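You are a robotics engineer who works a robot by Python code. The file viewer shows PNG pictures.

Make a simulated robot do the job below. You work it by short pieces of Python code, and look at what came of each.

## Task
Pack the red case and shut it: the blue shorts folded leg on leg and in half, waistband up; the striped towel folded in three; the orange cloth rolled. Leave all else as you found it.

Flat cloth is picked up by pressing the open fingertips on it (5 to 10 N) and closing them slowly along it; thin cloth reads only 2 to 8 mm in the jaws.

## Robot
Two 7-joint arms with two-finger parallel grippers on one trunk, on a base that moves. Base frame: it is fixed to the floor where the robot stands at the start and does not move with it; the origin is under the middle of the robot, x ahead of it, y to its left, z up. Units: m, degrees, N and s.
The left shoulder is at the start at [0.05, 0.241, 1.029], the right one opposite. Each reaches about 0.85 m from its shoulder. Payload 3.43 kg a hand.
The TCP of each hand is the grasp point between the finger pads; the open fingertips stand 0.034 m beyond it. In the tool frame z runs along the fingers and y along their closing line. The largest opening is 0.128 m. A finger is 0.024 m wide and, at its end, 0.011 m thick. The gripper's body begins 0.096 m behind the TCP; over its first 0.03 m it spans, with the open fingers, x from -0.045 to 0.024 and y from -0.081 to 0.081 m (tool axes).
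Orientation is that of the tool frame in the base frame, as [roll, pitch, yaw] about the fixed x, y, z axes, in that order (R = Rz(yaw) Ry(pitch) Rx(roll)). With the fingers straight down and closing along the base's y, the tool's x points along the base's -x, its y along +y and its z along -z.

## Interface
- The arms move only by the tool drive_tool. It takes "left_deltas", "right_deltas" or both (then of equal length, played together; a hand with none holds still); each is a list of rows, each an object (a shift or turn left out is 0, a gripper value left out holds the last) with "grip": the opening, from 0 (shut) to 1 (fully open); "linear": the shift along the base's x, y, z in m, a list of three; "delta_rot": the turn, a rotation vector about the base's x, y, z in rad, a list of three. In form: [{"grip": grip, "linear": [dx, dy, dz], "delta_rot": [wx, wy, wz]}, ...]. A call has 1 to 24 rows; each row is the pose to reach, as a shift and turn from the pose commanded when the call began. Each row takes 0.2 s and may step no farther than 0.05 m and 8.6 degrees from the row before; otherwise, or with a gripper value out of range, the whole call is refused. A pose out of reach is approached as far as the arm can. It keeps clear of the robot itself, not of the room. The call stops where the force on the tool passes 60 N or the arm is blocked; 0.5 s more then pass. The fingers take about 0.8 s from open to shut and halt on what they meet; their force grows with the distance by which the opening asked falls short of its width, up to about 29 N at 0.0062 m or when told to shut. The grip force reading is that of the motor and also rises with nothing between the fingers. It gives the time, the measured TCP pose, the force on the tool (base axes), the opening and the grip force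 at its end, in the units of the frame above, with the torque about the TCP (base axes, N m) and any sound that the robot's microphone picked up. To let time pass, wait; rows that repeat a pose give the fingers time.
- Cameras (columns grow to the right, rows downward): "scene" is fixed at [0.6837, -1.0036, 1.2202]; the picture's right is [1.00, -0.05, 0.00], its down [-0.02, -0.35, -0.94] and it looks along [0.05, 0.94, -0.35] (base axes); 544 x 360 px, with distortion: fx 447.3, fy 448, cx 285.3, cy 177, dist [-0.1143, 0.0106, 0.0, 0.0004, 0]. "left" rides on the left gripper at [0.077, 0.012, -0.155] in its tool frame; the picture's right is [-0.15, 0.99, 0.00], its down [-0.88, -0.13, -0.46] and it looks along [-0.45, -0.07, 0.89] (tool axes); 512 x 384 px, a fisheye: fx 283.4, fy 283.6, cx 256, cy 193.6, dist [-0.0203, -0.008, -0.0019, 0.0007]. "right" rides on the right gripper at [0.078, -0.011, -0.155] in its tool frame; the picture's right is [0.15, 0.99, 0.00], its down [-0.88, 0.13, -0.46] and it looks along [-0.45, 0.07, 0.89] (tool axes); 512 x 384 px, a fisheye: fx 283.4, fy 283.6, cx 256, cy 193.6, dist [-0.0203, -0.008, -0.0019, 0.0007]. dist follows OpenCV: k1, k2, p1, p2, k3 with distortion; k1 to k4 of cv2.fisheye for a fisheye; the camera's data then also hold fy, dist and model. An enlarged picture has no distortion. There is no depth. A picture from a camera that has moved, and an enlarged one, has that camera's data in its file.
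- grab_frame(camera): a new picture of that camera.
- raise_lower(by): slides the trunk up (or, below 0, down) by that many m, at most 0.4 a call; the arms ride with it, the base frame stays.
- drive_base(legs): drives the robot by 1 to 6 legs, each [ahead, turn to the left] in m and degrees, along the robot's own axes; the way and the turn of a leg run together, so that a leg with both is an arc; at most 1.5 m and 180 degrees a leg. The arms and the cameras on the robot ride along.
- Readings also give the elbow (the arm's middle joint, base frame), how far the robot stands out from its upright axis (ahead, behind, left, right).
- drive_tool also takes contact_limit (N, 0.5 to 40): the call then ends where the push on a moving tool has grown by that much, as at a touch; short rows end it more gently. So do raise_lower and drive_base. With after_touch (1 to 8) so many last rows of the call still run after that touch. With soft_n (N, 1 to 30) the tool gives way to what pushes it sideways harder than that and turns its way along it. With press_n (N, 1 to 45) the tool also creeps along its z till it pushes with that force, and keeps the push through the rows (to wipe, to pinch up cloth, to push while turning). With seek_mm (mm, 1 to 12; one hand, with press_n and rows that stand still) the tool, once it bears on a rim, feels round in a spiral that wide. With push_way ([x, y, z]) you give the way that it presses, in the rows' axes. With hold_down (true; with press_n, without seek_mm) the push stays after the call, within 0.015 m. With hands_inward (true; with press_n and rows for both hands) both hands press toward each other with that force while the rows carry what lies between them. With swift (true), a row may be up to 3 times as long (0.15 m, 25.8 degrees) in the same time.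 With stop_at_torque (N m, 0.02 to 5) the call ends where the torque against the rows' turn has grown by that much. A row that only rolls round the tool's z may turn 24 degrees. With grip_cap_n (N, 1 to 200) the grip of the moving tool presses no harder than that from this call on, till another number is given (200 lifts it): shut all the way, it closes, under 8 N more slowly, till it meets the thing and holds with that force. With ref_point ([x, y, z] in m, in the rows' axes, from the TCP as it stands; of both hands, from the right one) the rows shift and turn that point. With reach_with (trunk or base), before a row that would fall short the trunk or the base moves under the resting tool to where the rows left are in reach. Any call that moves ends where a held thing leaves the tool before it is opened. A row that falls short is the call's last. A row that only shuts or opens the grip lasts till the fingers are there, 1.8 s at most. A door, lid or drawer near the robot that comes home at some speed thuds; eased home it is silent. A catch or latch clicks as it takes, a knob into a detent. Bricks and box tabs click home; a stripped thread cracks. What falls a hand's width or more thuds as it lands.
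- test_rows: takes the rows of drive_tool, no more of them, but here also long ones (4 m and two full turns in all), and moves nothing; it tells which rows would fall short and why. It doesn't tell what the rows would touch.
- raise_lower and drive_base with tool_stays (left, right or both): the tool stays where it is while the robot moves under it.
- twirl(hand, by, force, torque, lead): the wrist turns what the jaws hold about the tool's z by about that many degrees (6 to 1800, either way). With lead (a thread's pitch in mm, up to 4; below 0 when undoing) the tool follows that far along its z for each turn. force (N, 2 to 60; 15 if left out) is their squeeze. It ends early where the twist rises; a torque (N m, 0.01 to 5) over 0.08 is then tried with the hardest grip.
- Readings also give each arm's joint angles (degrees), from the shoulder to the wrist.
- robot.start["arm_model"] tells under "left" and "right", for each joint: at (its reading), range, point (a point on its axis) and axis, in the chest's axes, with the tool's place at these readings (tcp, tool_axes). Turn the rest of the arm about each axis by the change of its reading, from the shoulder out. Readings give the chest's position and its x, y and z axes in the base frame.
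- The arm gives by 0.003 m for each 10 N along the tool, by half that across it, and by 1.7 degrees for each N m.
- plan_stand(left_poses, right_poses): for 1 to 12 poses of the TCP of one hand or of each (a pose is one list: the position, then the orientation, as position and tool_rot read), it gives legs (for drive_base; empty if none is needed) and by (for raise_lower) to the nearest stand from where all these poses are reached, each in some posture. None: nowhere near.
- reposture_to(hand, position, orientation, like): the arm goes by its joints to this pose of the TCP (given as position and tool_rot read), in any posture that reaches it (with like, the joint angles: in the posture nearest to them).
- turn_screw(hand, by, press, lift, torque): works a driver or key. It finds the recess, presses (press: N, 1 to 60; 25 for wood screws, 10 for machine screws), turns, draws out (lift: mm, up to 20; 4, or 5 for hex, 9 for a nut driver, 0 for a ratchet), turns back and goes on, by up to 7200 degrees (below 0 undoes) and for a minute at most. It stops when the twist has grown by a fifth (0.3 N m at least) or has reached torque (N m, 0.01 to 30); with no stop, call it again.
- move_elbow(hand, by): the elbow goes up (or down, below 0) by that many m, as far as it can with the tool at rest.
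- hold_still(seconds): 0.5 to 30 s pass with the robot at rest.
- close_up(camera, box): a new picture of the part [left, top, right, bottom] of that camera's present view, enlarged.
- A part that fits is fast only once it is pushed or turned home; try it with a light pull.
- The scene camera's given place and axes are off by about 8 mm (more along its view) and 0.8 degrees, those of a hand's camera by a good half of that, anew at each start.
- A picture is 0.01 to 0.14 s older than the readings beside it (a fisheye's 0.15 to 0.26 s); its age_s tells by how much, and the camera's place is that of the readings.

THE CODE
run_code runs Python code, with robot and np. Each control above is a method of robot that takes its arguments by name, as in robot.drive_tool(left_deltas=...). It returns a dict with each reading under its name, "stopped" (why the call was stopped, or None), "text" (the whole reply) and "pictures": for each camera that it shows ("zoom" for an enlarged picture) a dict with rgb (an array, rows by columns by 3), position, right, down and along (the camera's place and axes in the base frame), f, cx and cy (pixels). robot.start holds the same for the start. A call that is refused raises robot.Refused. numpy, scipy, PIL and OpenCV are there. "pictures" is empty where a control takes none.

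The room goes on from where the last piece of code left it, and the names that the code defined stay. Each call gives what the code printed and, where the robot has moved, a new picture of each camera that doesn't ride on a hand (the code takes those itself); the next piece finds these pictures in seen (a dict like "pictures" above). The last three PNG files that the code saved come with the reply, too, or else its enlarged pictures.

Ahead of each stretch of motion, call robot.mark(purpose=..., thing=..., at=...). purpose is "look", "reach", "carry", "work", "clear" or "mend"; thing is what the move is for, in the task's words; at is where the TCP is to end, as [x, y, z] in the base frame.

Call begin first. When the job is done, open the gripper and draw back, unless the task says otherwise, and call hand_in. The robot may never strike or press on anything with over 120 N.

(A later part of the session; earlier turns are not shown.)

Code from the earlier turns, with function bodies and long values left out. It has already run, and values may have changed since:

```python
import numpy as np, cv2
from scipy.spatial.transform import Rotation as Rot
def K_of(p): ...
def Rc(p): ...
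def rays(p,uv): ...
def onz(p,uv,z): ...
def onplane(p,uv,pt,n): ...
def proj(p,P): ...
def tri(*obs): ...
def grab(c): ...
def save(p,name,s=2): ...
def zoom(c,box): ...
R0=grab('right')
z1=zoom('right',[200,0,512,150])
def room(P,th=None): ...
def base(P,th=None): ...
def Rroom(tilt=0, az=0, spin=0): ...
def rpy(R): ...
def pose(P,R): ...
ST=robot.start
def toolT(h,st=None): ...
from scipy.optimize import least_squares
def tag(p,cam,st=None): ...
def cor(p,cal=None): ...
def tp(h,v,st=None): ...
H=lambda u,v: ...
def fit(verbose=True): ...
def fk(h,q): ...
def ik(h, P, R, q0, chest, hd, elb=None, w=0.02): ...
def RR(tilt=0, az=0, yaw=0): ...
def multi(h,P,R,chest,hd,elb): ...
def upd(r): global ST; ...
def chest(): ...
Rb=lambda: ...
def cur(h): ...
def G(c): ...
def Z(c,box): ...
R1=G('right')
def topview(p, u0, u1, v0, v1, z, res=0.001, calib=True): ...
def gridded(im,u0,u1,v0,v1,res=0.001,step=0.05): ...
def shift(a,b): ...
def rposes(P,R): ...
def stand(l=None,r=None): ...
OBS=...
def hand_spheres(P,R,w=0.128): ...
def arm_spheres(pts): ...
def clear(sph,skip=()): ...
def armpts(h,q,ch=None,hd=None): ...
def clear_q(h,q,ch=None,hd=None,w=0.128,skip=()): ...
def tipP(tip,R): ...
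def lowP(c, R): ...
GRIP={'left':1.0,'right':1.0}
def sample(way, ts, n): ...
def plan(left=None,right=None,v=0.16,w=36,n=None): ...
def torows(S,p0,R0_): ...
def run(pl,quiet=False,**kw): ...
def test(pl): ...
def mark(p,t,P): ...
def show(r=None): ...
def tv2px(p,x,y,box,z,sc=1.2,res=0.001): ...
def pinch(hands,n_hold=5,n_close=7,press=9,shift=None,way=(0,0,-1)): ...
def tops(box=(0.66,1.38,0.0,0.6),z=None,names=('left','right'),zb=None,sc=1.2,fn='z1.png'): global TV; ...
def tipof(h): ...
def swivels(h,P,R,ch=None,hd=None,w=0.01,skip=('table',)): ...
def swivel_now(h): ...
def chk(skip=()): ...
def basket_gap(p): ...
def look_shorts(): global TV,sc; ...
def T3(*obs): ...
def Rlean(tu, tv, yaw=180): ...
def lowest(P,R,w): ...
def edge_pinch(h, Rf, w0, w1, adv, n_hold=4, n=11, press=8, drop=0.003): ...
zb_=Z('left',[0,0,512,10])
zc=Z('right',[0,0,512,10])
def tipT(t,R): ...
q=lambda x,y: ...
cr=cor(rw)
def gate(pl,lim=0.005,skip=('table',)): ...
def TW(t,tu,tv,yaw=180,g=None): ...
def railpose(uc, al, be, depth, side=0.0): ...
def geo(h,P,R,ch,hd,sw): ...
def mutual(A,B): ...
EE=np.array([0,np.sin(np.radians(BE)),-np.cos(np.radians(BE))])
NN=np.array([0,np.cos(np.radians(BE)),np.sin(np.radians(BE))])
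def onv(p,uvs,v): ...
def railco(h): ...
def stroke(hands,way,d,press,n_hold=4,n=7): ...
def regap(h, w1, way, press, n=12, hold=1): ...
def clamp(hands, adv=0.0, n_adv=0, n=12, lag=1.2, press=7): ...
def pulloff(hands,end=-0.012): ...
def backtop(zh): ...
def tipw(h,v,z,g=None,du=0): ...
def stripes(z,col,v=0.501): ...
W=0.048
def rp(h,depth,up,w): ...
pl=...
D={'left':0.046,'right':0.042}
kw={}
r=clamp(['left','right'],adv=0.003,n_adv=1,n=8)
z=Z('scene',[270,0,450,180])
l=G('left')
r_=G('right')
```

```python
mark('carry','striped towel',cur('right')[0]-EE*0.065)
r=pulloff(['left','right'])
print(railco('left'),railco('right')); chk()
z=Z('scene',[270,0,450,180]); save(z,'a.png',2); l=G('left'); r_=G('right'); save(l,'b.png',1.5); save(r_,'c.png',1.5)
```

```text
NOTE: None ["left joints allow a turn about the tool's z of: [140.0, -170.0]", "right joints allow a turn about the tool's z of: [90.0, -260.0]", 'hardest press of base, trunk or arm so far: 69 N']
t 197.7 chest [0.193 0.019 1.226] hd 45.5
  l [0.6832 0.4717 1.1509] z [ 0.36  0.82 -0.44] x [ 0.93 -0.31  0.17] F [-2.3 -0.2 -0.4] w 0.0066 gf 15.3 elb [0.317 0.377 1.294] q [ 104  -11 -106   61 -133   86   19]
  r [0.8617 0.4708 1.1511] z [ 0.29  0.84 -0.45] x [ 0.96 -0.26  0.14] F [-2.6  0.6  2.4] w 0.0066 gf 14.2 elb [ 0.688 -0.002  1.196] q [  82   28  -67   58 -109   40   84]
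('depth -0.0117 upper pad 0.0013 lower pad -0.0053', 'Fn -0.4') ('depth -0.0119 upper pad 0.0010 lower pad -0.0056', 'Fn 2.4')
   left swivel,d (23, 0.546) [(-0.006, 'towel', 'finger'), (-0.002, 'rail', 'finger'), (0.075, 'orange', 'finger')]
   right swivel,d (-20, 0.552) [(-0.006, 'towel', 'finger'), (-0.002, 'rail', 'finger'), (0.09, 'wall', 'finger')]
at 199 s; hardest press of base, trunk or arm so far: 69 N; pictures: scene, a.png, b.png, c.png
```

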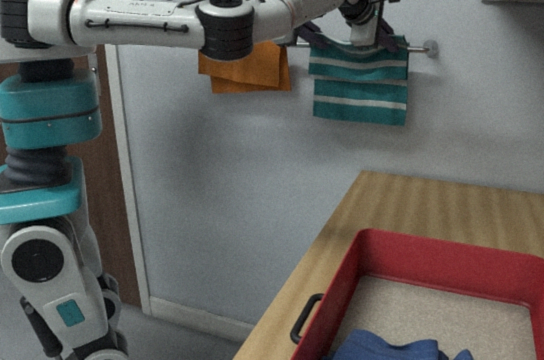

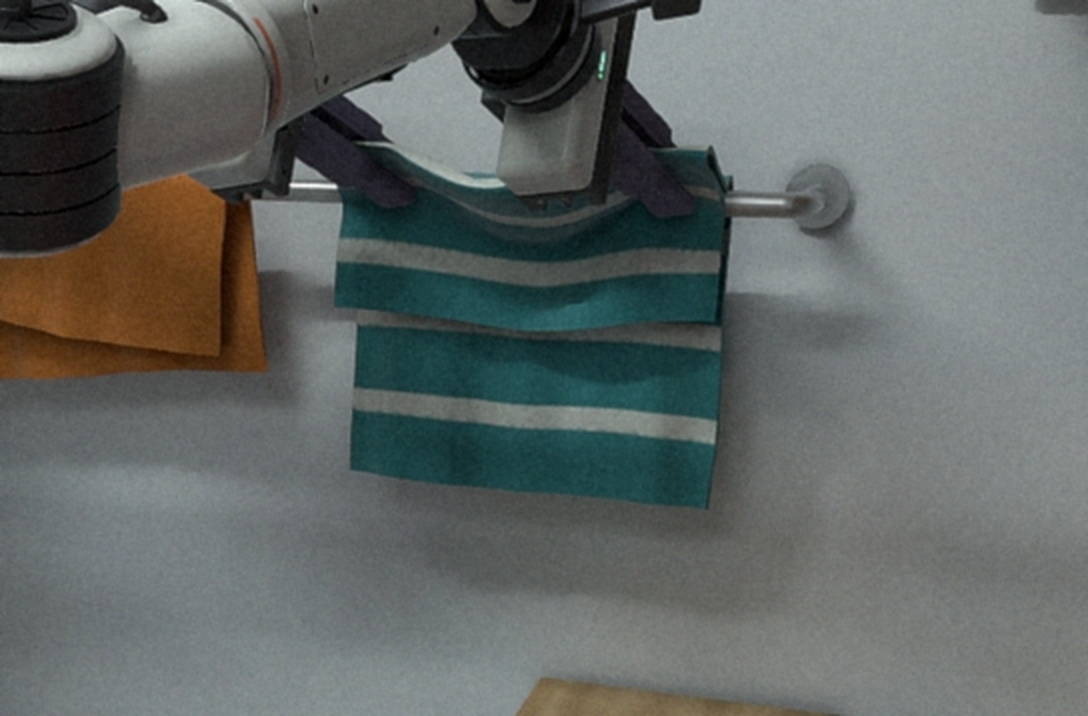

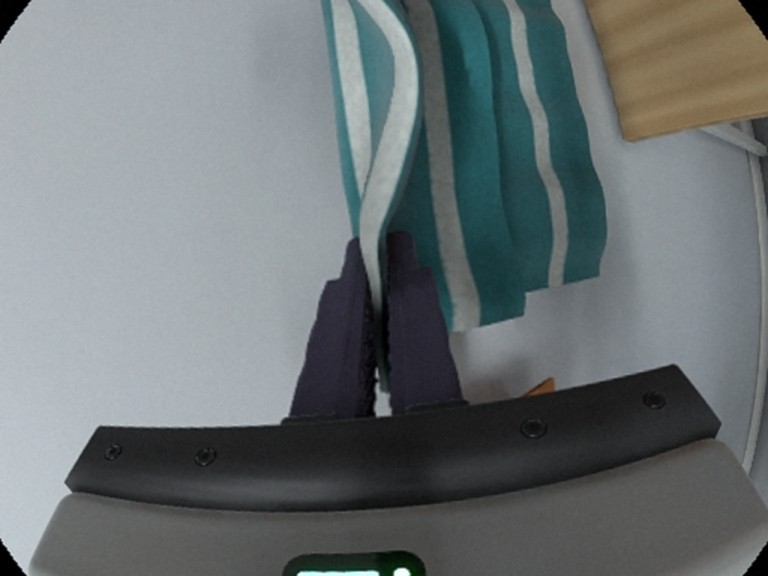

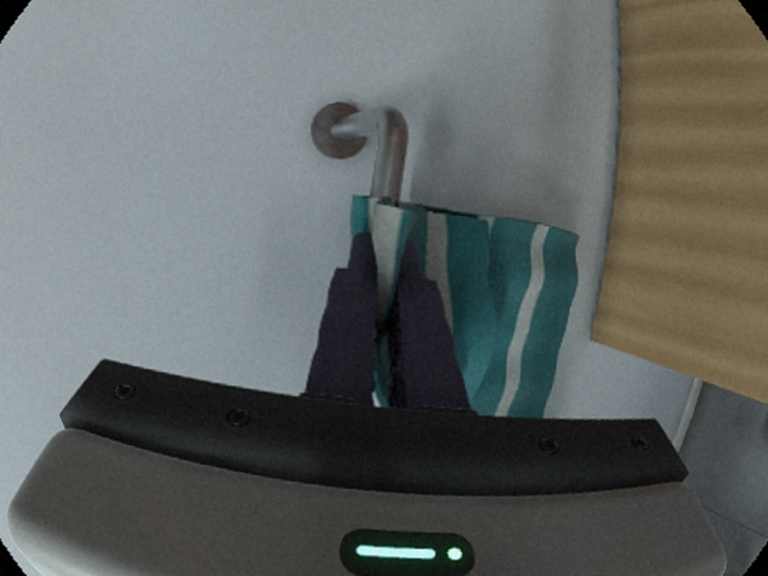

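```python
L=[]
for k,v in list(globals().items()):
    if isinstance(v,dict) and 'rgb' in v and 'position' in v:
        L.append((k,room(v['position'])[0].round(2),(Rb().T@np.array(v['along'])).round(2),v['rgb'].shape,round(v['f'])))
for x in L: print(x)
```

```text
('S0', array([ 1.03, -0.64,  1.22]), array([-0.34,  0.87, -0.35]), (360, 544, 3), 447)
('L0', array([0.34, 0.24, 1.14]), array([ 0.44,  0.12, -0.89]), (384, 512, 3), 283)
('R0', array([ 0.36, -0.13,  1.09]), array([ 0.38,  0.25, -0.89]), (384, 512, 3), 283)
('z', array([ 1.03, -0.64,  1.22]), array([-0.34,  0.87, -0.35]), (358, 544, 3), 862)
('zl', array([0.34, 0.24, 1.14]), array([ 0.44,  0.12, -0.89]), (512, 512, 3), 242)
('zr', array([ 0.36, -0.13,  1.09]), array([ 0.38,  0.25, -0.89]), (512, 512, 3), 242)
('zs', array([ 1.03, -0.64,  1.22]), array([-0.34,  0.87, -0.35]), (358, 544, 3), 1715)
('zl2', array([0.34, 0.24, 1.14]), array([ 0.44,  0.12, -0.89]), (512, 512, 3), 242)
('zr2', array([ 0.36, -0.13,  1.09]), array([ 0.38,  0.25, -0.89]), (512, 512, 3), 242)
('zl3', array([0.34, 0.24, 1.14]), array([ 0.44,  0.12, -0.89]), (512, 512, 3), 314)
('z1', array([ 0.36, -0.13,  1.09]), array([ 0.38,  0.25, -0.89]), (512, 512, 3), 214)
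('z2', array([0.34, 0.24, 1.14]), array([ 0.44,  0.12, -0.89]), (512, 512, 3), 282)
('z3', array([ 1.03, -0.64,  1.22]), array([-0.34,  0.87, -0.35]), (358, 544, 3), 712)
('z4', array([ 1.03, -0.64,  1.22]), array([-0.34,  0.87, -0.35]), (358, 544, 3), 901)
('zfl', array([0.34, 0.24, 1.14]), array([ 0.44,  0.12, -0.89]), (512, 512, 3), 475)
('zfr', array([ 0.36, -0.13,  1.09]), array([ 0.38,  0.25, -0.89]), (512, 512, 3), 476)
('zrl', array([0.34, 0.24, 1.14]), array([ 0.44,  0.12, -0.89]), (512, 512, 3), 611)
('zs_rail', array([ 1.03, -0.64,  1.22]), array([-0.34,  0.87, -0.35]), (358, 544, 3), 1285)
('zs_or', array([ 1.03, -0.64,  1.22]), array([-0.34,  0.87, -0.35]), (358, 544, 3), 1705)
('zs_tab', array([ 1.03, -0.64,  1.22]), array([-0.34,  0.87, -0.35]), (358, 544, 3), 1094)
('s', array([ 1.03, -0.64,  1.22]), array([-0.34,  0.87, -0.35]), (360, 544, 3), 447)
('st_', array([ 1.03, -0.63,  1.23]), array([-0.34,  0.87, -0.36]), (358, 544, 3), 1094)
('L1', array([0.6 , 0.22, 1.29]), array([ 0.46,  0.02, -0.89]), (384, 512, 3), 283)
('R1', array([ 0.53, -0.14,  1.24]), array([ 0.43,  0.15, -0.89]), (384, 512, 3), 283)
('S1', array([ 1.03, -0.64,  1.22]), array([-0.34,  0.87, -0.35]), (360, 544, 3), 447)
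('zw', array([ 0.53, -0.14,  1.24]), array([ 0.43,  0.15, -0.89]), (512, 512, 3), 356)
('zb', array([0.6 , 0.22, 1.29]), array([ 0.46,  0.02, -0.89]), (512, 512, 3), 655)
('zt', array([0.6 , 0.22, 1.29]), array([ 0.46,  0.02, -0.89]), (512, 512, 3), 360)
('zsh', array([0.6 , 0.22, 1.29]), array([ 0.46,  0.02, -0.89]), (512, 512, 3), 617)
('L2', array([0.85, 0.34, 1.17]), array([-0.03,  0.06, -1.  ]), (384, 512, 3), 283)
('R2', array([0.93, 0.11, 1.16]), array([-0.02, -0.08, -1.  ]), (384, 512, 3), 283)
('zl4', array([0.85, 0.34, 1.17]), array([-0.03,  0.06, -1.  ]), (512, 512, 3), 303)
('zr4', array([0.93, 0.11, 1.16]), array([-0.02, -0.08, -1.  ]), (512, 512, 3), 302)
('zr5', array([0.89, 0.29, 1.25]), array([-0.17,  0.83, -0.52]), (512, 512, 3), 410)
('sc', array([ 1.03, -0.64,  1.22]), array([-0.34,  0.87, -0.35]), (358, 544, 3), 968)
('za', array([ 1.03, -0.64,  1.22]), array([-0.34,  0.87, -0.35]), (358, 544, 3), 2094)
('zb_', array([0.62, 0.25, 1.16]), array([ 0.09,  0.13, -0.99]), (512, 512, 3), 119)
('zc', array([0.94, 0.14, 1.07]), array([-0.25,  0.  , -0.97]), (512, 512, 3), 119)
('zz', array([0.94, 0.14, 1.07]), array([-0.25,  0.  , -0.97]), (512, 512, 3), 629)
('zy', array([ 1.03, -0.64,  1.22]), array([-0.34,  0.87, -0.35]), (358, 544, 3), 3150)
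('lw', array([0.62, 0.25, 1.33]), array([ 0.09,  0.13, -0.99]), (512, 512, 3), 550)
('rw', array([ 0.93, -0.04,  1.2 ]), array([-0.08,  0.11, -0.99]), (512, 512, 3), 496)
('cr', array([ 1.01, -0.09,  1.38]), array([-0.11, -0.07, -0.99]), (512, 512, 3), 348)
('zl5', array([0.7 , 0.28, 1.23]), array([-0.1 ,  0.91, -0.41]), (512, 512, 3), 410)
('zr6', array([0.89, 0.32, 1.25]), array([-0.17,  0.84, -0.51]), (512, 512, 3), 432)
('l', array([0.7 , 0.31, 1.22]), array([-0.1 ,  0.91, -0.41]), (384, 512, 3), 283)
('r_', array([0.89, 0.33, 1.24]), array([-0.17,  0.83, -0.52]), (384, 512, 3), 283)
at 199 s; hardest press of base, trunk or arm so far: 69 N; pictures: none, as the robot has not moved
```

```python
ims=[]
for p in (R0,R1,cr):
    try: im=topview(p,-0.3,1.5,-1.5,0.1,0.0,res=0.003)
    except Exception as e: im=topview(p,-0.3,1.5,-1.5,0.1,0.0,res=0.003,calib=False)
    ims.append(gridded(im,-0.3,1.5,-1.5,0.1,res=0.003,step=0.2))
save(np.hstack(ims[:2]),'a.png',1.3); save(R1,'b.png',2); save(R0,'c.png',2)
```

```text
at 199 s; hardest press of base, trunk or arm so far: 69 N; pictures: a.png, b.png, c.png
```

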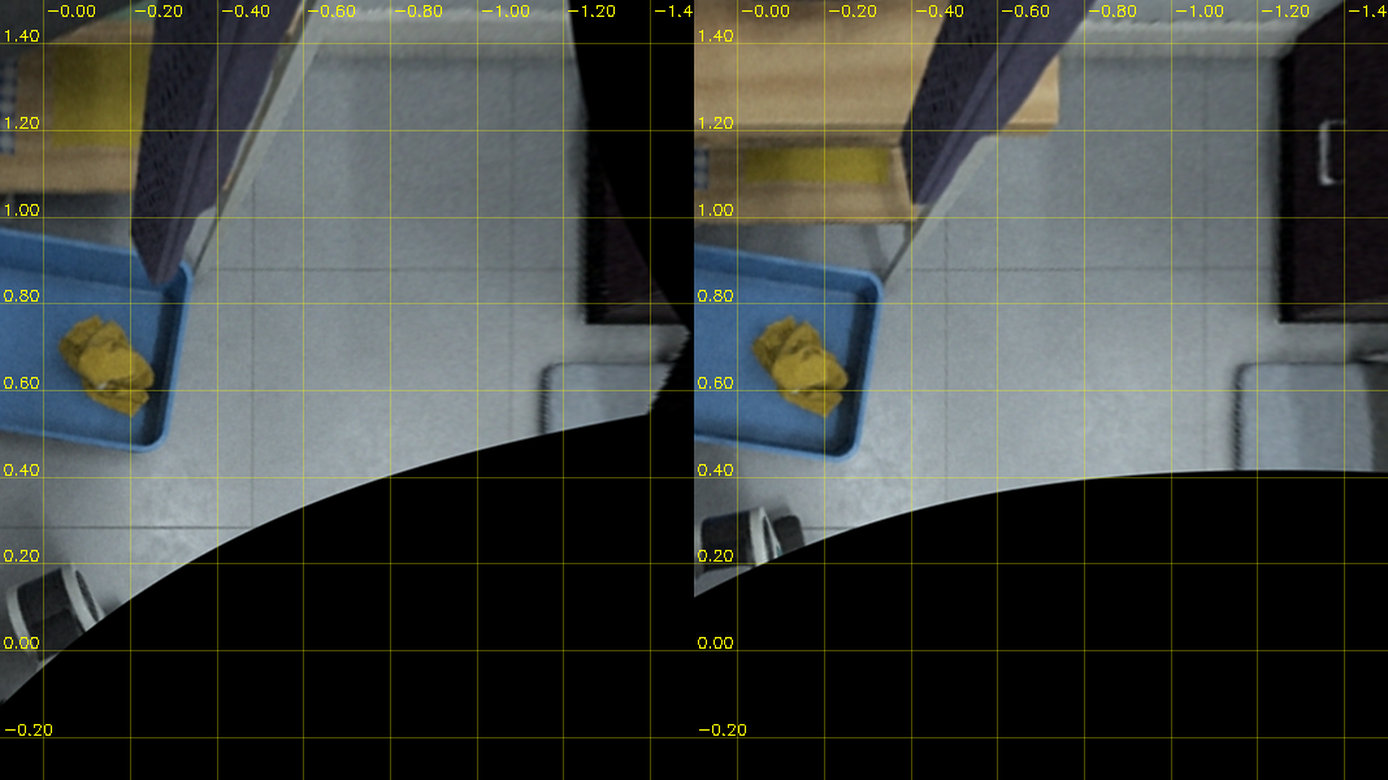

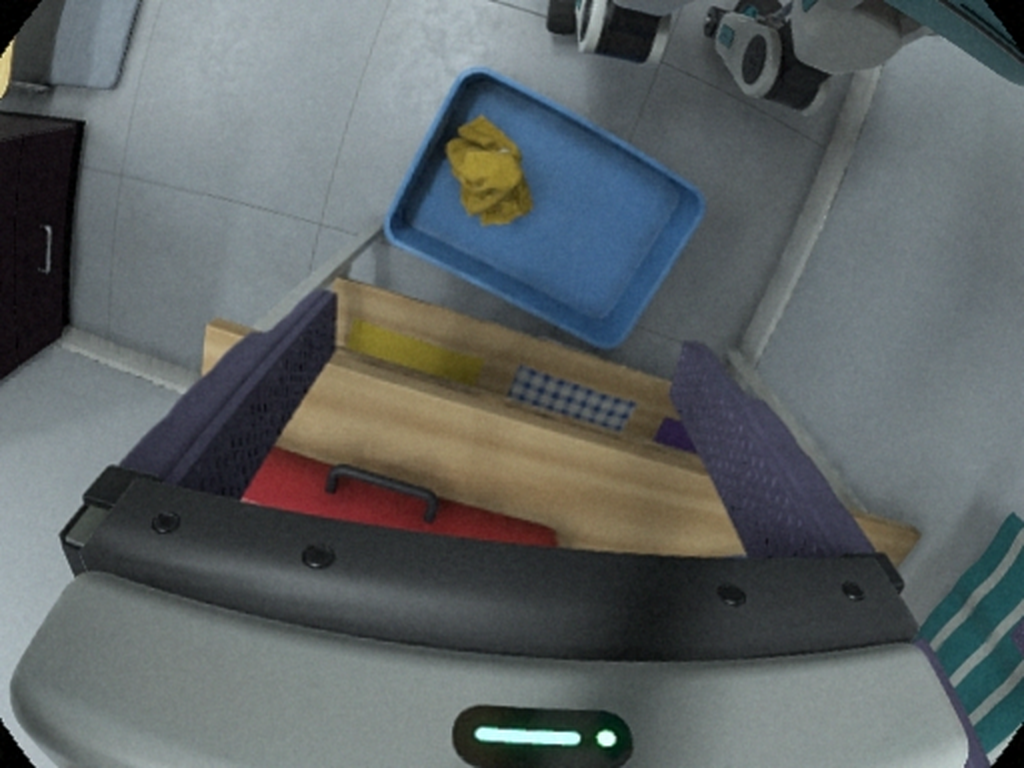

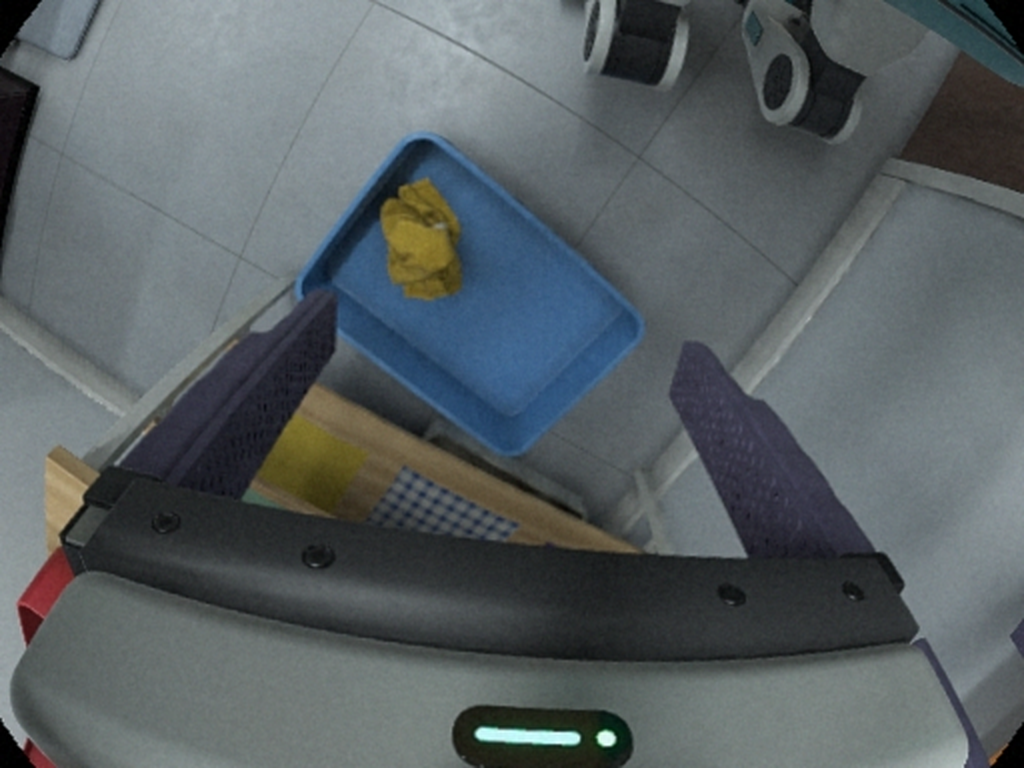

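```python
ims=[]
for p in (z1,zc,zb_):
    try: im=topview(p,-0.6,1.5,-1.5,0.5,0.0,res=0.004)
    except Exception as e: im=topview(p,-0.6,1.5,-1.5,0.5,0.0,res=0.004,calib=False)
    ims.append(gridded(im,-0.6,1.5,-1.5,0.5,res=0.004,step=0.2))
save(np.hstack(ims),'a.png',1); save(zc,'b.png',2); save(zb_,'c.png',2)
```

```text
at 199 s; hardest press of base, trunk or arm so far: 69 N; pictures: a.png, b.png, c.png
```

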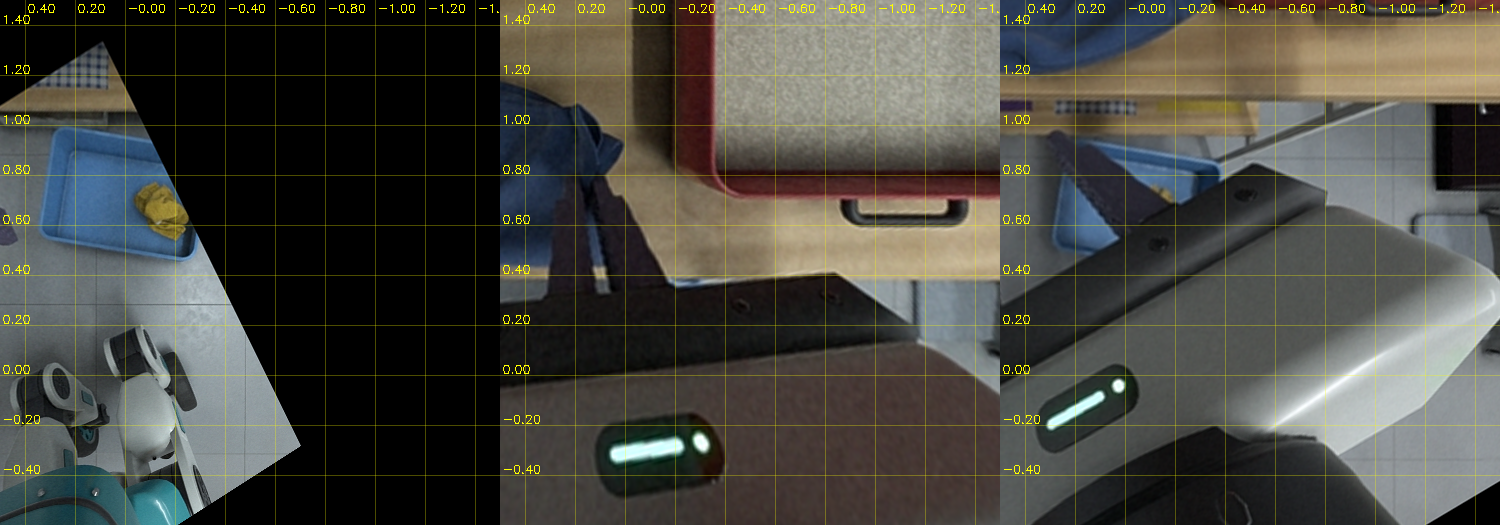

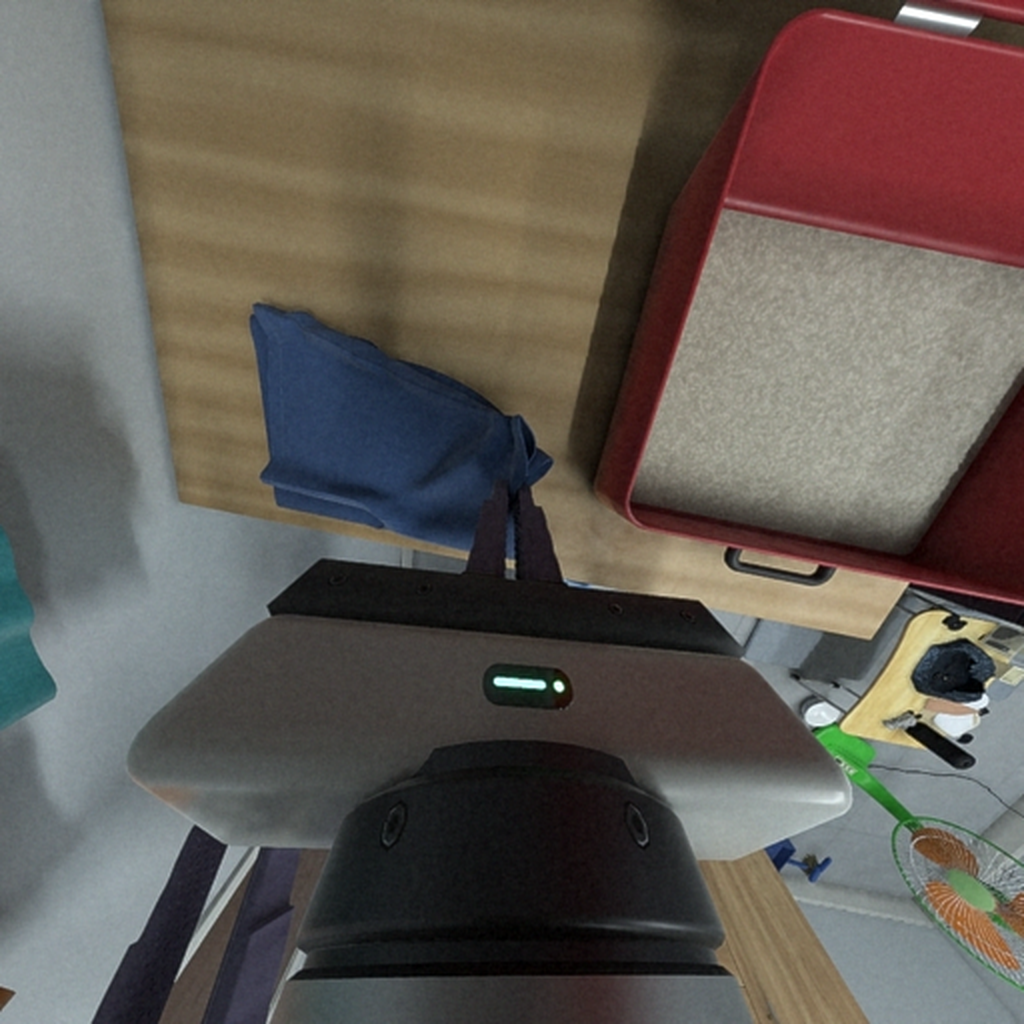

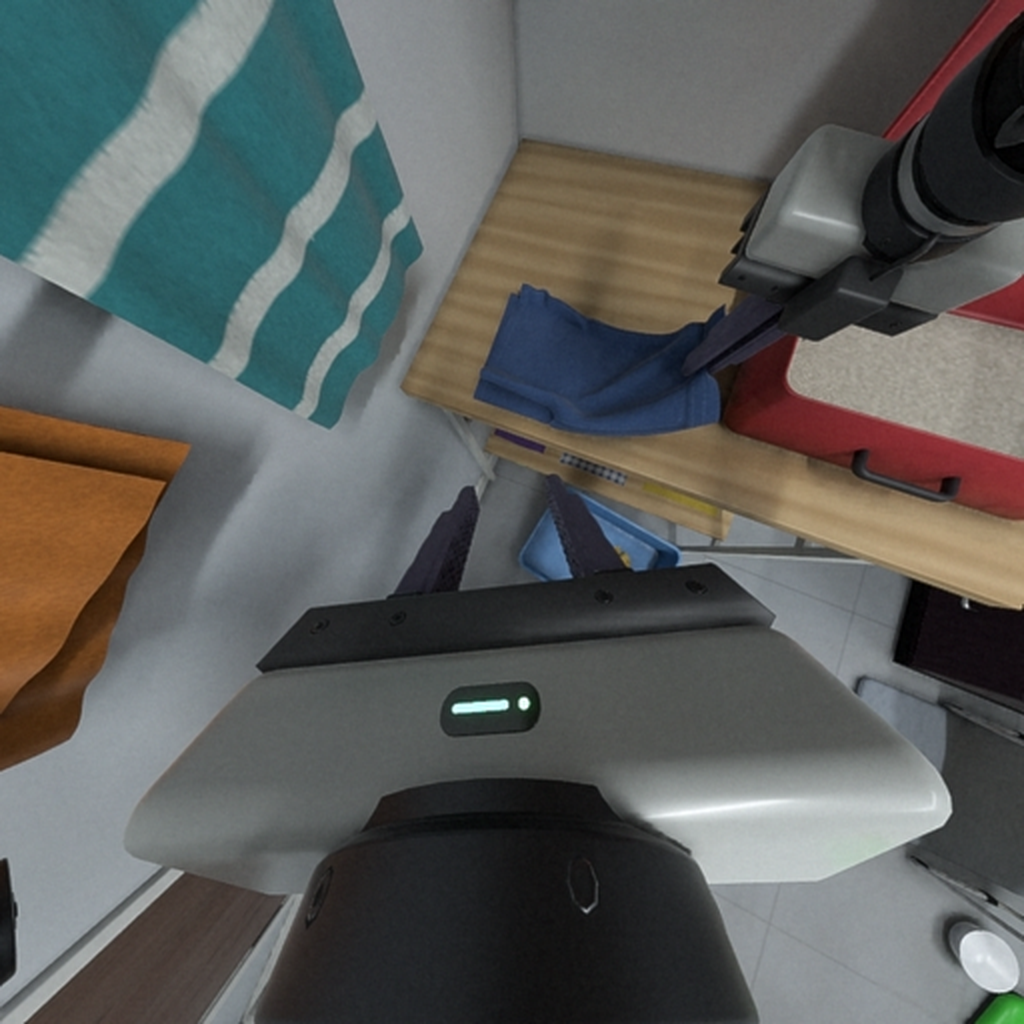

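```python
def fl(p,uv,z=0.0): return room(onz(cor(p),np.array(uv,float)/2,z)).round(2)
print('zc fan base',fl(zc,[[845,745],[818,735]]),'bowl',fl(zc,[[818,712]]),'desk foot',fl(zc,[[795,675]]),'desk corner z.72',fl(zc,[[842,730],[915,615]],0.72))
print('fan head z1.0',fl(zc,[[970,890],[893,850]],0.9),fl(zc,[[970,890]],0.7))
print('zb fan base',fl(zb_,[[1000,1010]]),'bowl',fl(zb_,[[985,955]]),'desk foot',fl(zb_,[[910,858]]),'mat',fl(zb_,[[858,682]]), 'floor seen',fl(zb_,[[730,900],[760,1020],[800,900],[950,1020]]))
print('dumbbell',fl(zc,[[800,860]]),'door/wall',fl(zc,[[780,905],[880,915]]))
print(T3((zc,(818/2,712/2)),(zb_,(985/2,955/2))))
```

```text
zc fan base [[-0.29 -1.96  0.  ]
 [-0.26 -1.79  0.  ]] bowl [[-0.11 -1.71  0.  ]] desk foot [[ 0.1  -1.48  0.  ]] desk corner z.72 [[ 0.57 -0.52  0.72]
 [ 0.81 -0.5   0.72]]
fan head z1.0 [[ 0.59 -0.41  0.9 ]
 [ 0.63 -0.3   0.9 ]] [[ 0.17 -1.06  0.7 ]]
zb fan base [[-0.22 -1.77  0.  ]] bowl [[-0.09 -1.71  0.  ]] desk foot [[ 0.09 -1.44  0.  ]] mat [[ 0.61 -1.15  0.  ]] floor seen [[-0.33 -0.94  0.  ]
 [-0.63 -1.13 -0.  ]
 [-0.21 -1.15  0.  ]
 [-0.32 -1.65  0.  ]]
dumbbell [[-1.32 -2.21  0.  ]] door/wall [[-1.84 -2.32  0.  ]
 [-1.73 -3.    0.  ]]
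(array([-0.0473, -1.6018,  0.0618]), [0.0006, 0.0006])
at 199 s; hardest press of base, trunk or arm so far: 69 N; pictures: none, as the robot has not moved
```

```python
def Rz(a): return Rot.from_euler('z',a,degrees=True).as_matrix()
AL={'left':21,'right':17}; UT={'left':0.961,'right':1.141}
def laypose(h,v,z,be,du=0,g=0.0,dal=0):
    R=Rlean(AL[h]+dal,be,180); return (np.array([UT[h]+du,v,z])-0.034*R[:,2],R,g)
B=np.array([0.63,-0.62]); HD=64
for chz in (1.226,1.12):
  for v,z,be in((-0.17,1.14,76),(-0.115,1.02,62),(0.022,0.89,45),(-0.02,0.84,33),(-0.06,0.808,22)):
    s=''
    for h in('left','right'):
        P,R,_=laypose(h,v,z,be); d,q2,q6,pts=geo(h,P,R,np.array([*B,chz]),HD,0)
        s+=' | %s d %.3f q2 %.0f q6 %.0f %s'%(h[0],d,q2,q6,clear(arm_spheres(pts)+hand_spheres(P,R,0.007),('table',))[:2])
    print(chz,v,z,be,s)
print(basket_gap(B))
c,hd=chest(); c0=c.copy(); T=Rz(hd-HD); carry={}
for h in('left','right'):
    P,R,_=laypose(h,-0.17,1.14,76); P2=T@(P-[*B,0])+[c[0],c[1],0]; carry[h]=(P2,T@R,0.0); print(h,P2.round(3)); swivels(h,P2,T@R); print(np.round(geo(h,P2,T@R,c,hd,20)[:3],2))
```

```text
1.226 -0.17 1.14 76  | l d 0.433 q2 -12 q6 105 [(0.093, 'shelf', 'cam'), (0.21, 'lid', 'cam')] | r d 0.325 q2 68 q6 40 [(0.012, 'shelf', 'body'), (0.021, 'lid', 'cam')]
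1.226 -0.115 1.02 62  | l d 0.457 q2 -5 q6 88 [(0.129, 'cfront', 'body'), (0.151, 'shelf', 'cam')] | r d 0.398 q2 53 q6 42 [(0.014, 'lid', 'cam'), (0.037, 'shelf', 'upper')]
1.226 0.022 0.89 45  | l d 0.554 q2 -2 q6 51 [(0.022, 'cleft', 'finger'), (0.041, 'cfront', 'finger')] | r d 0.576 q2 14 q6 34 [(0.014, 'lid', 'cam'), (0.022, 'cleft', 'finger')]
1.226 -0.02 0.84 33  | l d 0.558 q2 -3 q6 49 [(0.021, 'cfront', 'body'), (0.048, 'cleft', 'finger')] | r d 0.580 q2 13 q6 43 [(0.014, 'lid', 'cam'), (0.039, 'cback', 'finger')]
1.226 -0.06 0.808 22  | l d 0.563 q2 -3 q6 48 [(0.012, 'cfront', 'finger'), (0.086, 'cleft', 'finger')] | r d 0.586 q2 11 q6 52 [(0.014, 'lid', 'cam'), (0.039, 'cback', 'finger')]
1.12 -0.17 1.14 76  | l d 0.440 q2 -12 q6 107 [(0.093, 'shelf', 'cam'), (0.21, 'lid', 'cam')] | r d 0.335 q2 67 q6 44 [(0.012, 'shelf', 'body'), (0.021, 'lid', 'cam')]
1.12 -0.115 1.02 62  | l d 0.449 q2 -4 q6 93 [(0.129, 'cfront', 'body'), (0.151, 'shelf', 'cam')] | r d 0.390 q2 54 q6 48 [(0.014, 'lid', 'cam'), (0.086, 'shelf', 'fore')]
1.12 0.022 0.89 45  | l d 0.534 q2 1 q6 61 [(0.022, 'cleft', 'finger'), (0.041, 'cfront', 'finger')] | r d 0.557 q2 19 q6 45 [(0.014, 'lid', 'cam'), (0.022, 'cleft', 'finger')]
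1.12 -0.02 0.84 33  | l d 0.535 q2 1 q6 60 [(0.021, 'cfront', 'body'), (0.048, 'cleft', 'finger')] | r d 0.559 q2 18 q6 54 [(0.014, 'lid', 'cam'), (0.039, 'cback', 'finger')]
1.12 -0.06 0.808 22  | l d 0.538 q2 1 q6 59 [(0.012, 'cfront', 'finger'), (0.086, 'cleft', 'finger')] | r d 0.563 q2 17 q6 63 [(0.014, 'lid', 'cam'), (0.039, 'cback', 'finger')]
0.332
left [0.628 0.315 1.148]
left d 0.433 {55: (0.245, 'wall'), 20: (0.126, 'orange'), 0: (0.066, 'orange'), -30: (0.073, 'orange'), -50: (0.121, 'orange'), -70: (0.186, 'orange')}
[  0.43 -13.82 100.14]
right [0.801 0.257 1.148]
right d 0.325 {55: (0.338, 'shelf'), 20: (0.316, 'shelf'), 0: (0.317, 'shelf'), -30: (0.268, 'cfront'), -50: (0.242, 'table'), -70: (0.241, 'table')}
[ 0.33 62.12 37.06]
at 199 s; hardest press of base, trunk or arm so far: 69 N; pictures: none, as the robot has not moved
```

```python
c,hd=chest(); T=Rz(hd-HD); carry={}
for h in('left','right'):
    P,R,_=laypose(h,-0.125,1.245,74); P2=T@(P-[*B,0])+[c[0],c[1],0]; carry[h]=(P2,T@R,0.0); print(h,P2.round(3)); swivels(h,P2,T@R); print(np.round(geo(h,P2,T@R,c,hd,20)[:3],2))
mid={h:(cur(h)[0]+[-0.004,-0.05,0.045],cur(h)[1],0.0) for h in carry}
pl=plan(left=[mid['left'],carry['left']],right=[mid['right'],carry['right']],v=0.1)
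test(pl)
print([round(float(np.linalg.norm((a[0]+.034*a[1][:,2])-(b[0]+.034*b[1][:,2]))),4) for a,b in zip(pl['left'],pl['right'])])
for i in range(0,len(pl['left']),3): swivels('left',*pl['left'][i][:2])
print(min(mutual(hand_spheres(a[0],a[1],0.007),hand_spheres(b[0],b[1],0.007)) for a,b in zip(pl['left'],pl['right'])))
```

```text
left [0.643 0.358 1.254]
left d 0.45 {55: (0.221, 'wall'), 20: (0.147, 'wall'), 0: (0.096, 'orange'), -30: (0.059, 'orange'), -50: (0.104, 'orange'), -70: (0.167, 'orange')}
[ 0.45 -6.78 93.16]
right [0.815 0.299 1.254]
right d 0.374 {55: (0.316, 'shelf'), 20: (0.316, 'shelf'), 0: (0.3, 'shelf'), -30: (0.291, 'cfront'), -50: (0.258, 'cfront'), -70: (0.261, 'cfront')}
[ 0.37 52.71 34.31]
11 rows: every row is in reach
   left {'towel': (-0.001, 'finger', 0), 'rail': (0.009, 'finger', 0)}
   right {'towel': (-0.002, 'finger', 0), 'rail': (0.008, 'finger', 0)}
[0.1763, 0.1763, 0.1763, 0.1763, 0.1761, 0.1759, 0.1758, 0.1761, 0.1769, 0.1783, 0.18]
left d 0.546 {55: (0.204, 'orange'), 20: (0.134, 'orange'), 0: (0.094, 'orange'), -30: (0.077, 'orange'), -50: (0.104, 'orange'), -70: (0.145, 'orange')}
left d 0.542 {55: (0.237, 'orange'), 20: (0.159, 'orange'), 0: (0.118, 'orange'), -30: (0.098, 'orange'), -50: (0.123, 'orange'), -70: (0.165, 'orange')}
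left d 0.502 {55: (0.234, 'wall'), 20: (0.163, 'orange'), 0: (0.109, 'orange'), -30: (0.082, 'orange'), -50: (0.117, 'orange'), -70: (0.17, 'orange')}
left d 0.46 {55: (0.224, 'wall'), 20: (0.152, 'wall'), 0: (0.099, 'orange'), -30: (0.065, 'orange'), -50: (0.108, 'orange'), -70: (0.168, 'orange')}
0.03259409622555996
at 199 s; hardest press of base, trunk or arm so far: 69 N; pictures: scene
```

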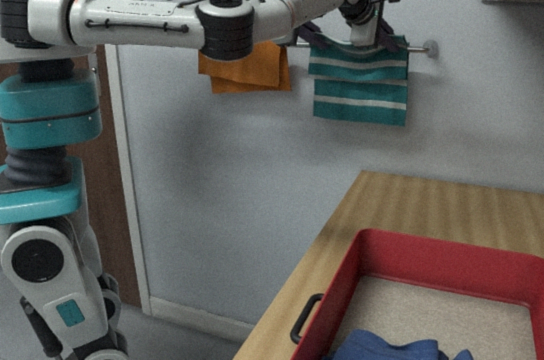

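```python
mark('carry','striped towel',carry['right'][0])
r=run(pl); chk(skip=('towel',))
z=Z('scene',[230,0,470,160]); save(z,'a.png',2); l=Z('left',[0,190,512,198]); r_=G('right'); save(l,'b.png',1.5); save(r_,'c.png',1.5)
```

```text
NOTE: None ["left joints allow a turn about the tool's z of: [170.0, -170.0]", "right joints allow a turn about the tool's z of: [90.0, -360.0]", 'hardest press of base, trunk or arm so far: 69 N']
t 202.2 chest [0.193 0.019 1.226] hd 45.5
  l [0.6427 0.3588 1.2541] z [ 0.63  0.74 -0.26] x [ 0.77 -0.63  0.09] F [-2.9  3.2 -0.4] w 0.0062 gf 14.5 elb [0.278 0.385 1.373] q [ 119   -5 -101   93 -135   92   20]
  r [0.8156 0.2995 1.2539] z [ 0.57  0.78 -0.26] x [ 0.82 -0.57  0.07] F [-3.8  1.1  1.8] w 0.0062 gf 14.1 elb [ 0.706 -0.162  1.203] q [  80   57  -60  112 -141   58  137]
   left swivel,d (30, 0.449) [(0.146, 'rail', 'finger'), (0.147, 'orange', 'finger'), (0.161, 'wall', 'upper')]
   right swivel,d (-17, 0.375) [(0.194, 'rail', 'finger'), (0.203, 'shelf', 'finger'), (0.264, 'wall', 'finger')]
at 203 s; hardest press of base, trunk or arm so far: 69 N; pictures: scene, a.png, b.png, c.png
```

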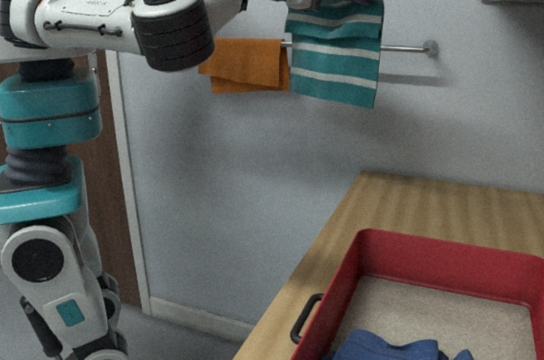

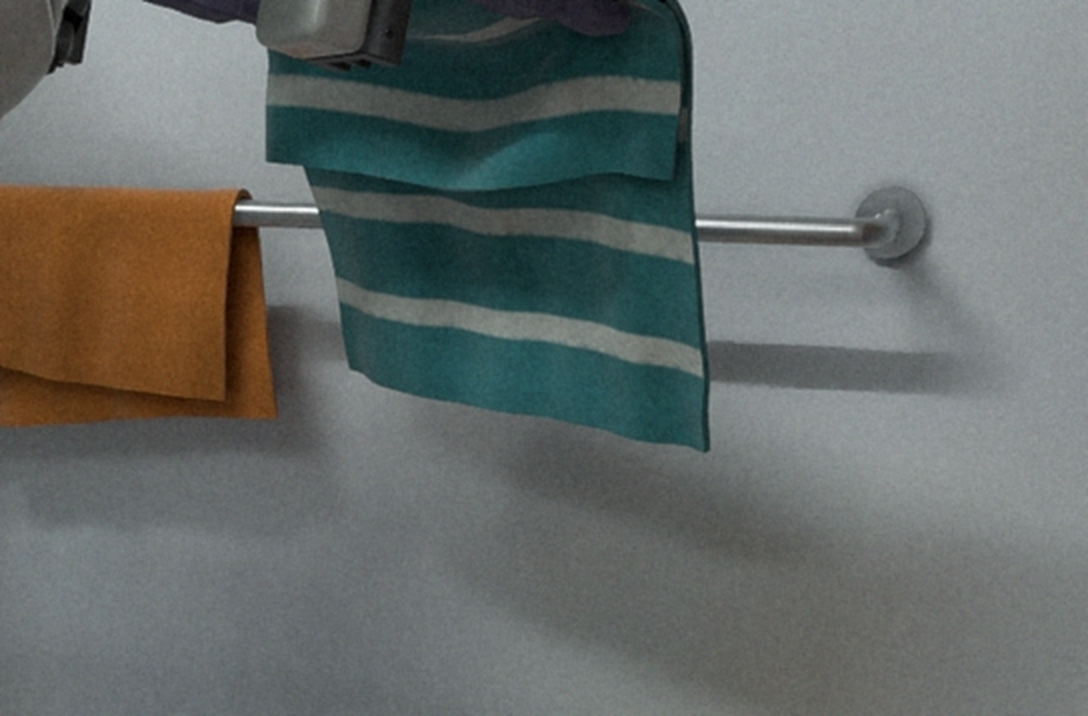

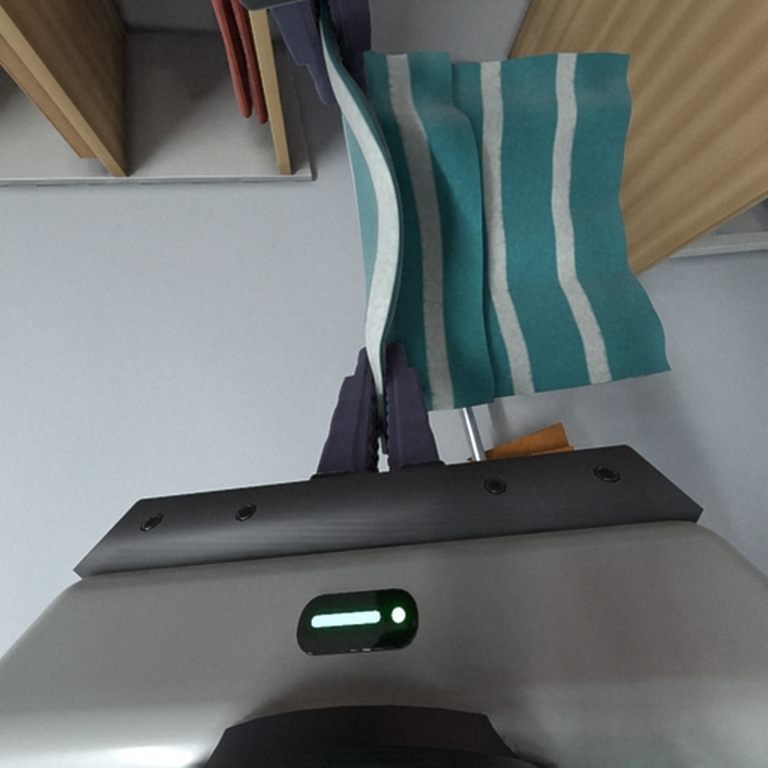

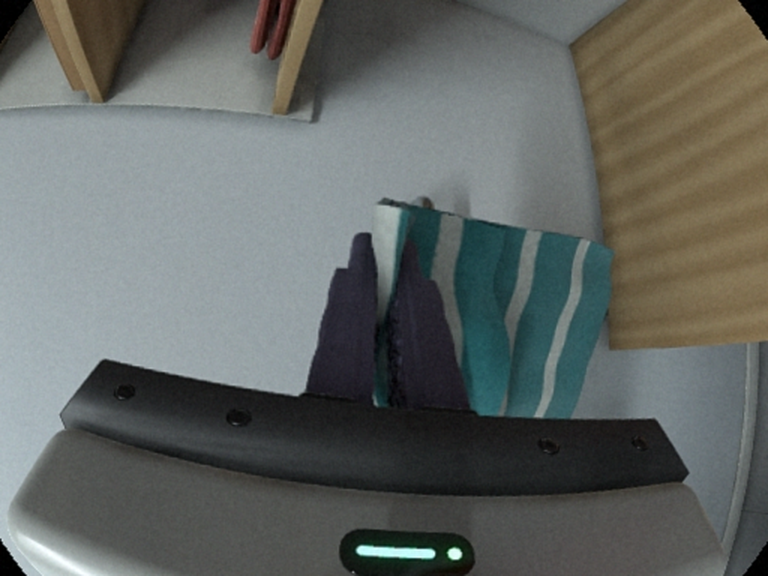

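```python
def simlegs(p,hd,legs,n=20):
    out=[(np.array(p,float),hd)]; p=np.array(p,float); a=np.radians(hd)
    for d,t in legs:
        for i in range(n):
            dt=np.radians(t)/n; p=p+d/n*np.sinc(dt/2/np.pi)*np.array([np.cos(a+dt/2),np.sin(a+dt/2)]); a+=dt; out.append((p.copy(),np.degrees(a)))
    return out
def body_spheres():
    S=[]
    for h in('left','right'):
        p,R,pts=armpts(h,ST[h+'_joint angles']); S+=[(a,r,h[0]+n) for a,r,n in arm_spheres(pts)+hand_spheres(p,R,ST[h+'_grip_width'])]
    return S
def checklegs(legs,dz=0,skip=(),start=None):
    c,hd=chest(); S=body_spheres(); path=simlegs(*(start or (c[:2],hd)),legs); best={}
    for p,a in path:
        T=Rz(a-hd); X=[(T@(x-[c[0],c[1],0])+[p[0],p[1],dz],r,n) for x,r,n in S]
        for d,nm,part in clear(X,skip):
            if d<best.get(nm,(9,))[0]: best[nm]=(d,part,round(a))
    print('end',path[-1][0].round(3),round(path[-1][1],1),'basket',min(basket_gap(p) for p,a in path[1:]),'table corner',round(min(np.linalg.norm(p-[0.7915,-0.367]) for p,a in path),3),{k:v for k,v in best.items() if v[0]<0.15})
    return path
OBS.pop('towel',None)
OBS['shelf']=([1.045,-0.6,1.275],[1.4,0.59,2.0]); OBS['cleatR']=([1.05,-0.42,1.24],[1.4,-0.30,1.28])
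c,hd=chest()
def f(x):
    p,a=simlegs(c[:2],hd,[[-0.33,x[0]],[x[1],x[2]]])[-1]; return [*(p-B)*100,(x[0]-58)*0.2]
s_=least_squares(f,[55,-0.7,75]).x; legs=[[-0.33,float(s_[0])],[float(s_[1]),float(s_[2])]]; print(legs)
path=checklegs(legs); print([(p.round(2).tolist(),round(a)) for p,a in path[::5]])
checklegs([[0,HD-path[-1][1]]],dz=-0.105,start=path[-1]);
```

```text
[[-0.33, 58.0], [-0.6848327795727766, 87.67792094552513]]
end [ 0.63 -0.62] 191.1 basket 0.2965 table corner 0.3 {'rail': (0.101, 'rfinger', 77), 'orange': (0.091, 'rfinger', 77), 'wall': (0.129, 'rfinger', 83)}
[([0.19, 0.02], 45), ([0.14, -0.05], 60), ([0.11, -0.12], 74), ([0.1, -0.2], 89), ([0.11, -0.29], 103), ([0.18, -0.44], 125), ([0.3, -0.56], 147), ([0.46, -0.62], 169), ([0.63, -0.62], 191)]
end [ 0.63 -0.62] 64.0 basket 0.332 table corner 0.3 {'shelf': (0.007, 'rbody', 70), 'cleatR': (-0.019, 'rfore', 64), 'lid': (0.018, 'rcam', 64)}
at 203 s; hardest press of base, trunk or arm so far: 69 N; pictures: none, as the robot has not moved
```

```python
z=Z('scene',[230,0,470,160]); l=Z('left',[0,190,512,198]); save(z,'a.png',2); save(l,'b.png',2)
B2=np.array([0.665,-0.71])
def f(x):
    p,a=simlegs(c[:2],hd,[[-0.33,x[0]],[x[1],x[2]]])[-1]; return [*(p-B2)*100,(x[0]-60)*0.2]
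s_=least_squares(f,[55,-0.7,75]).x; legs=[[-0.33,float(s_[0])],[float(s_[1]),float(s_[2])]]; print(legs)
path=checklegs(legs); print([(p.round(2).tolist(),round(a)) for p,a in path[::5]])
checklegs([[0.11,HD-path[-1][1]]],dz=-0.125,start=path[-1]);
for h in('left','right'): print(cur(h)[0]+0.034*cur(h)[1][:,2])
```

```text
[[-0.33, 60.0], [-0.7462193989657189, 73.87554287101653]]
end [ 0.665 -0.71 ] 179.3 basket 0.2965 table corner 0.366 {'rail': (0.098, 'rfinger', 81), 'orange': (0.089, 'rfinger', 78), 'wall': (0.123, 'rfinger', 84)}
[([0.19, 0.02], 45), ([0.14, -0.05], 60), ([0.11, -0.12], 75), ([0.1, -0.2], 90), ([0.11, -0.29], 105), ([0.19, -0.45], 124), ([0.32, -0.59], 142), ([0.48, -0.68], 161), ([0.66, -0.71], 179)]
end [ 0.617 -0.631] 64.0 basket 0.3453 table corner 0.317 {'cleatR': (0.001, 'rfore', 64), 'lid': (0.027, 'rcam', 64), 'shelf': (0.027, 'rbody', 70)}
[0.664  0.3839 1.2453]
[0.8349 0.326  1.245 ]
at 207 s; hardest press of base, trunk or arm so far: 69 N; pictures: a.png, b.png
```

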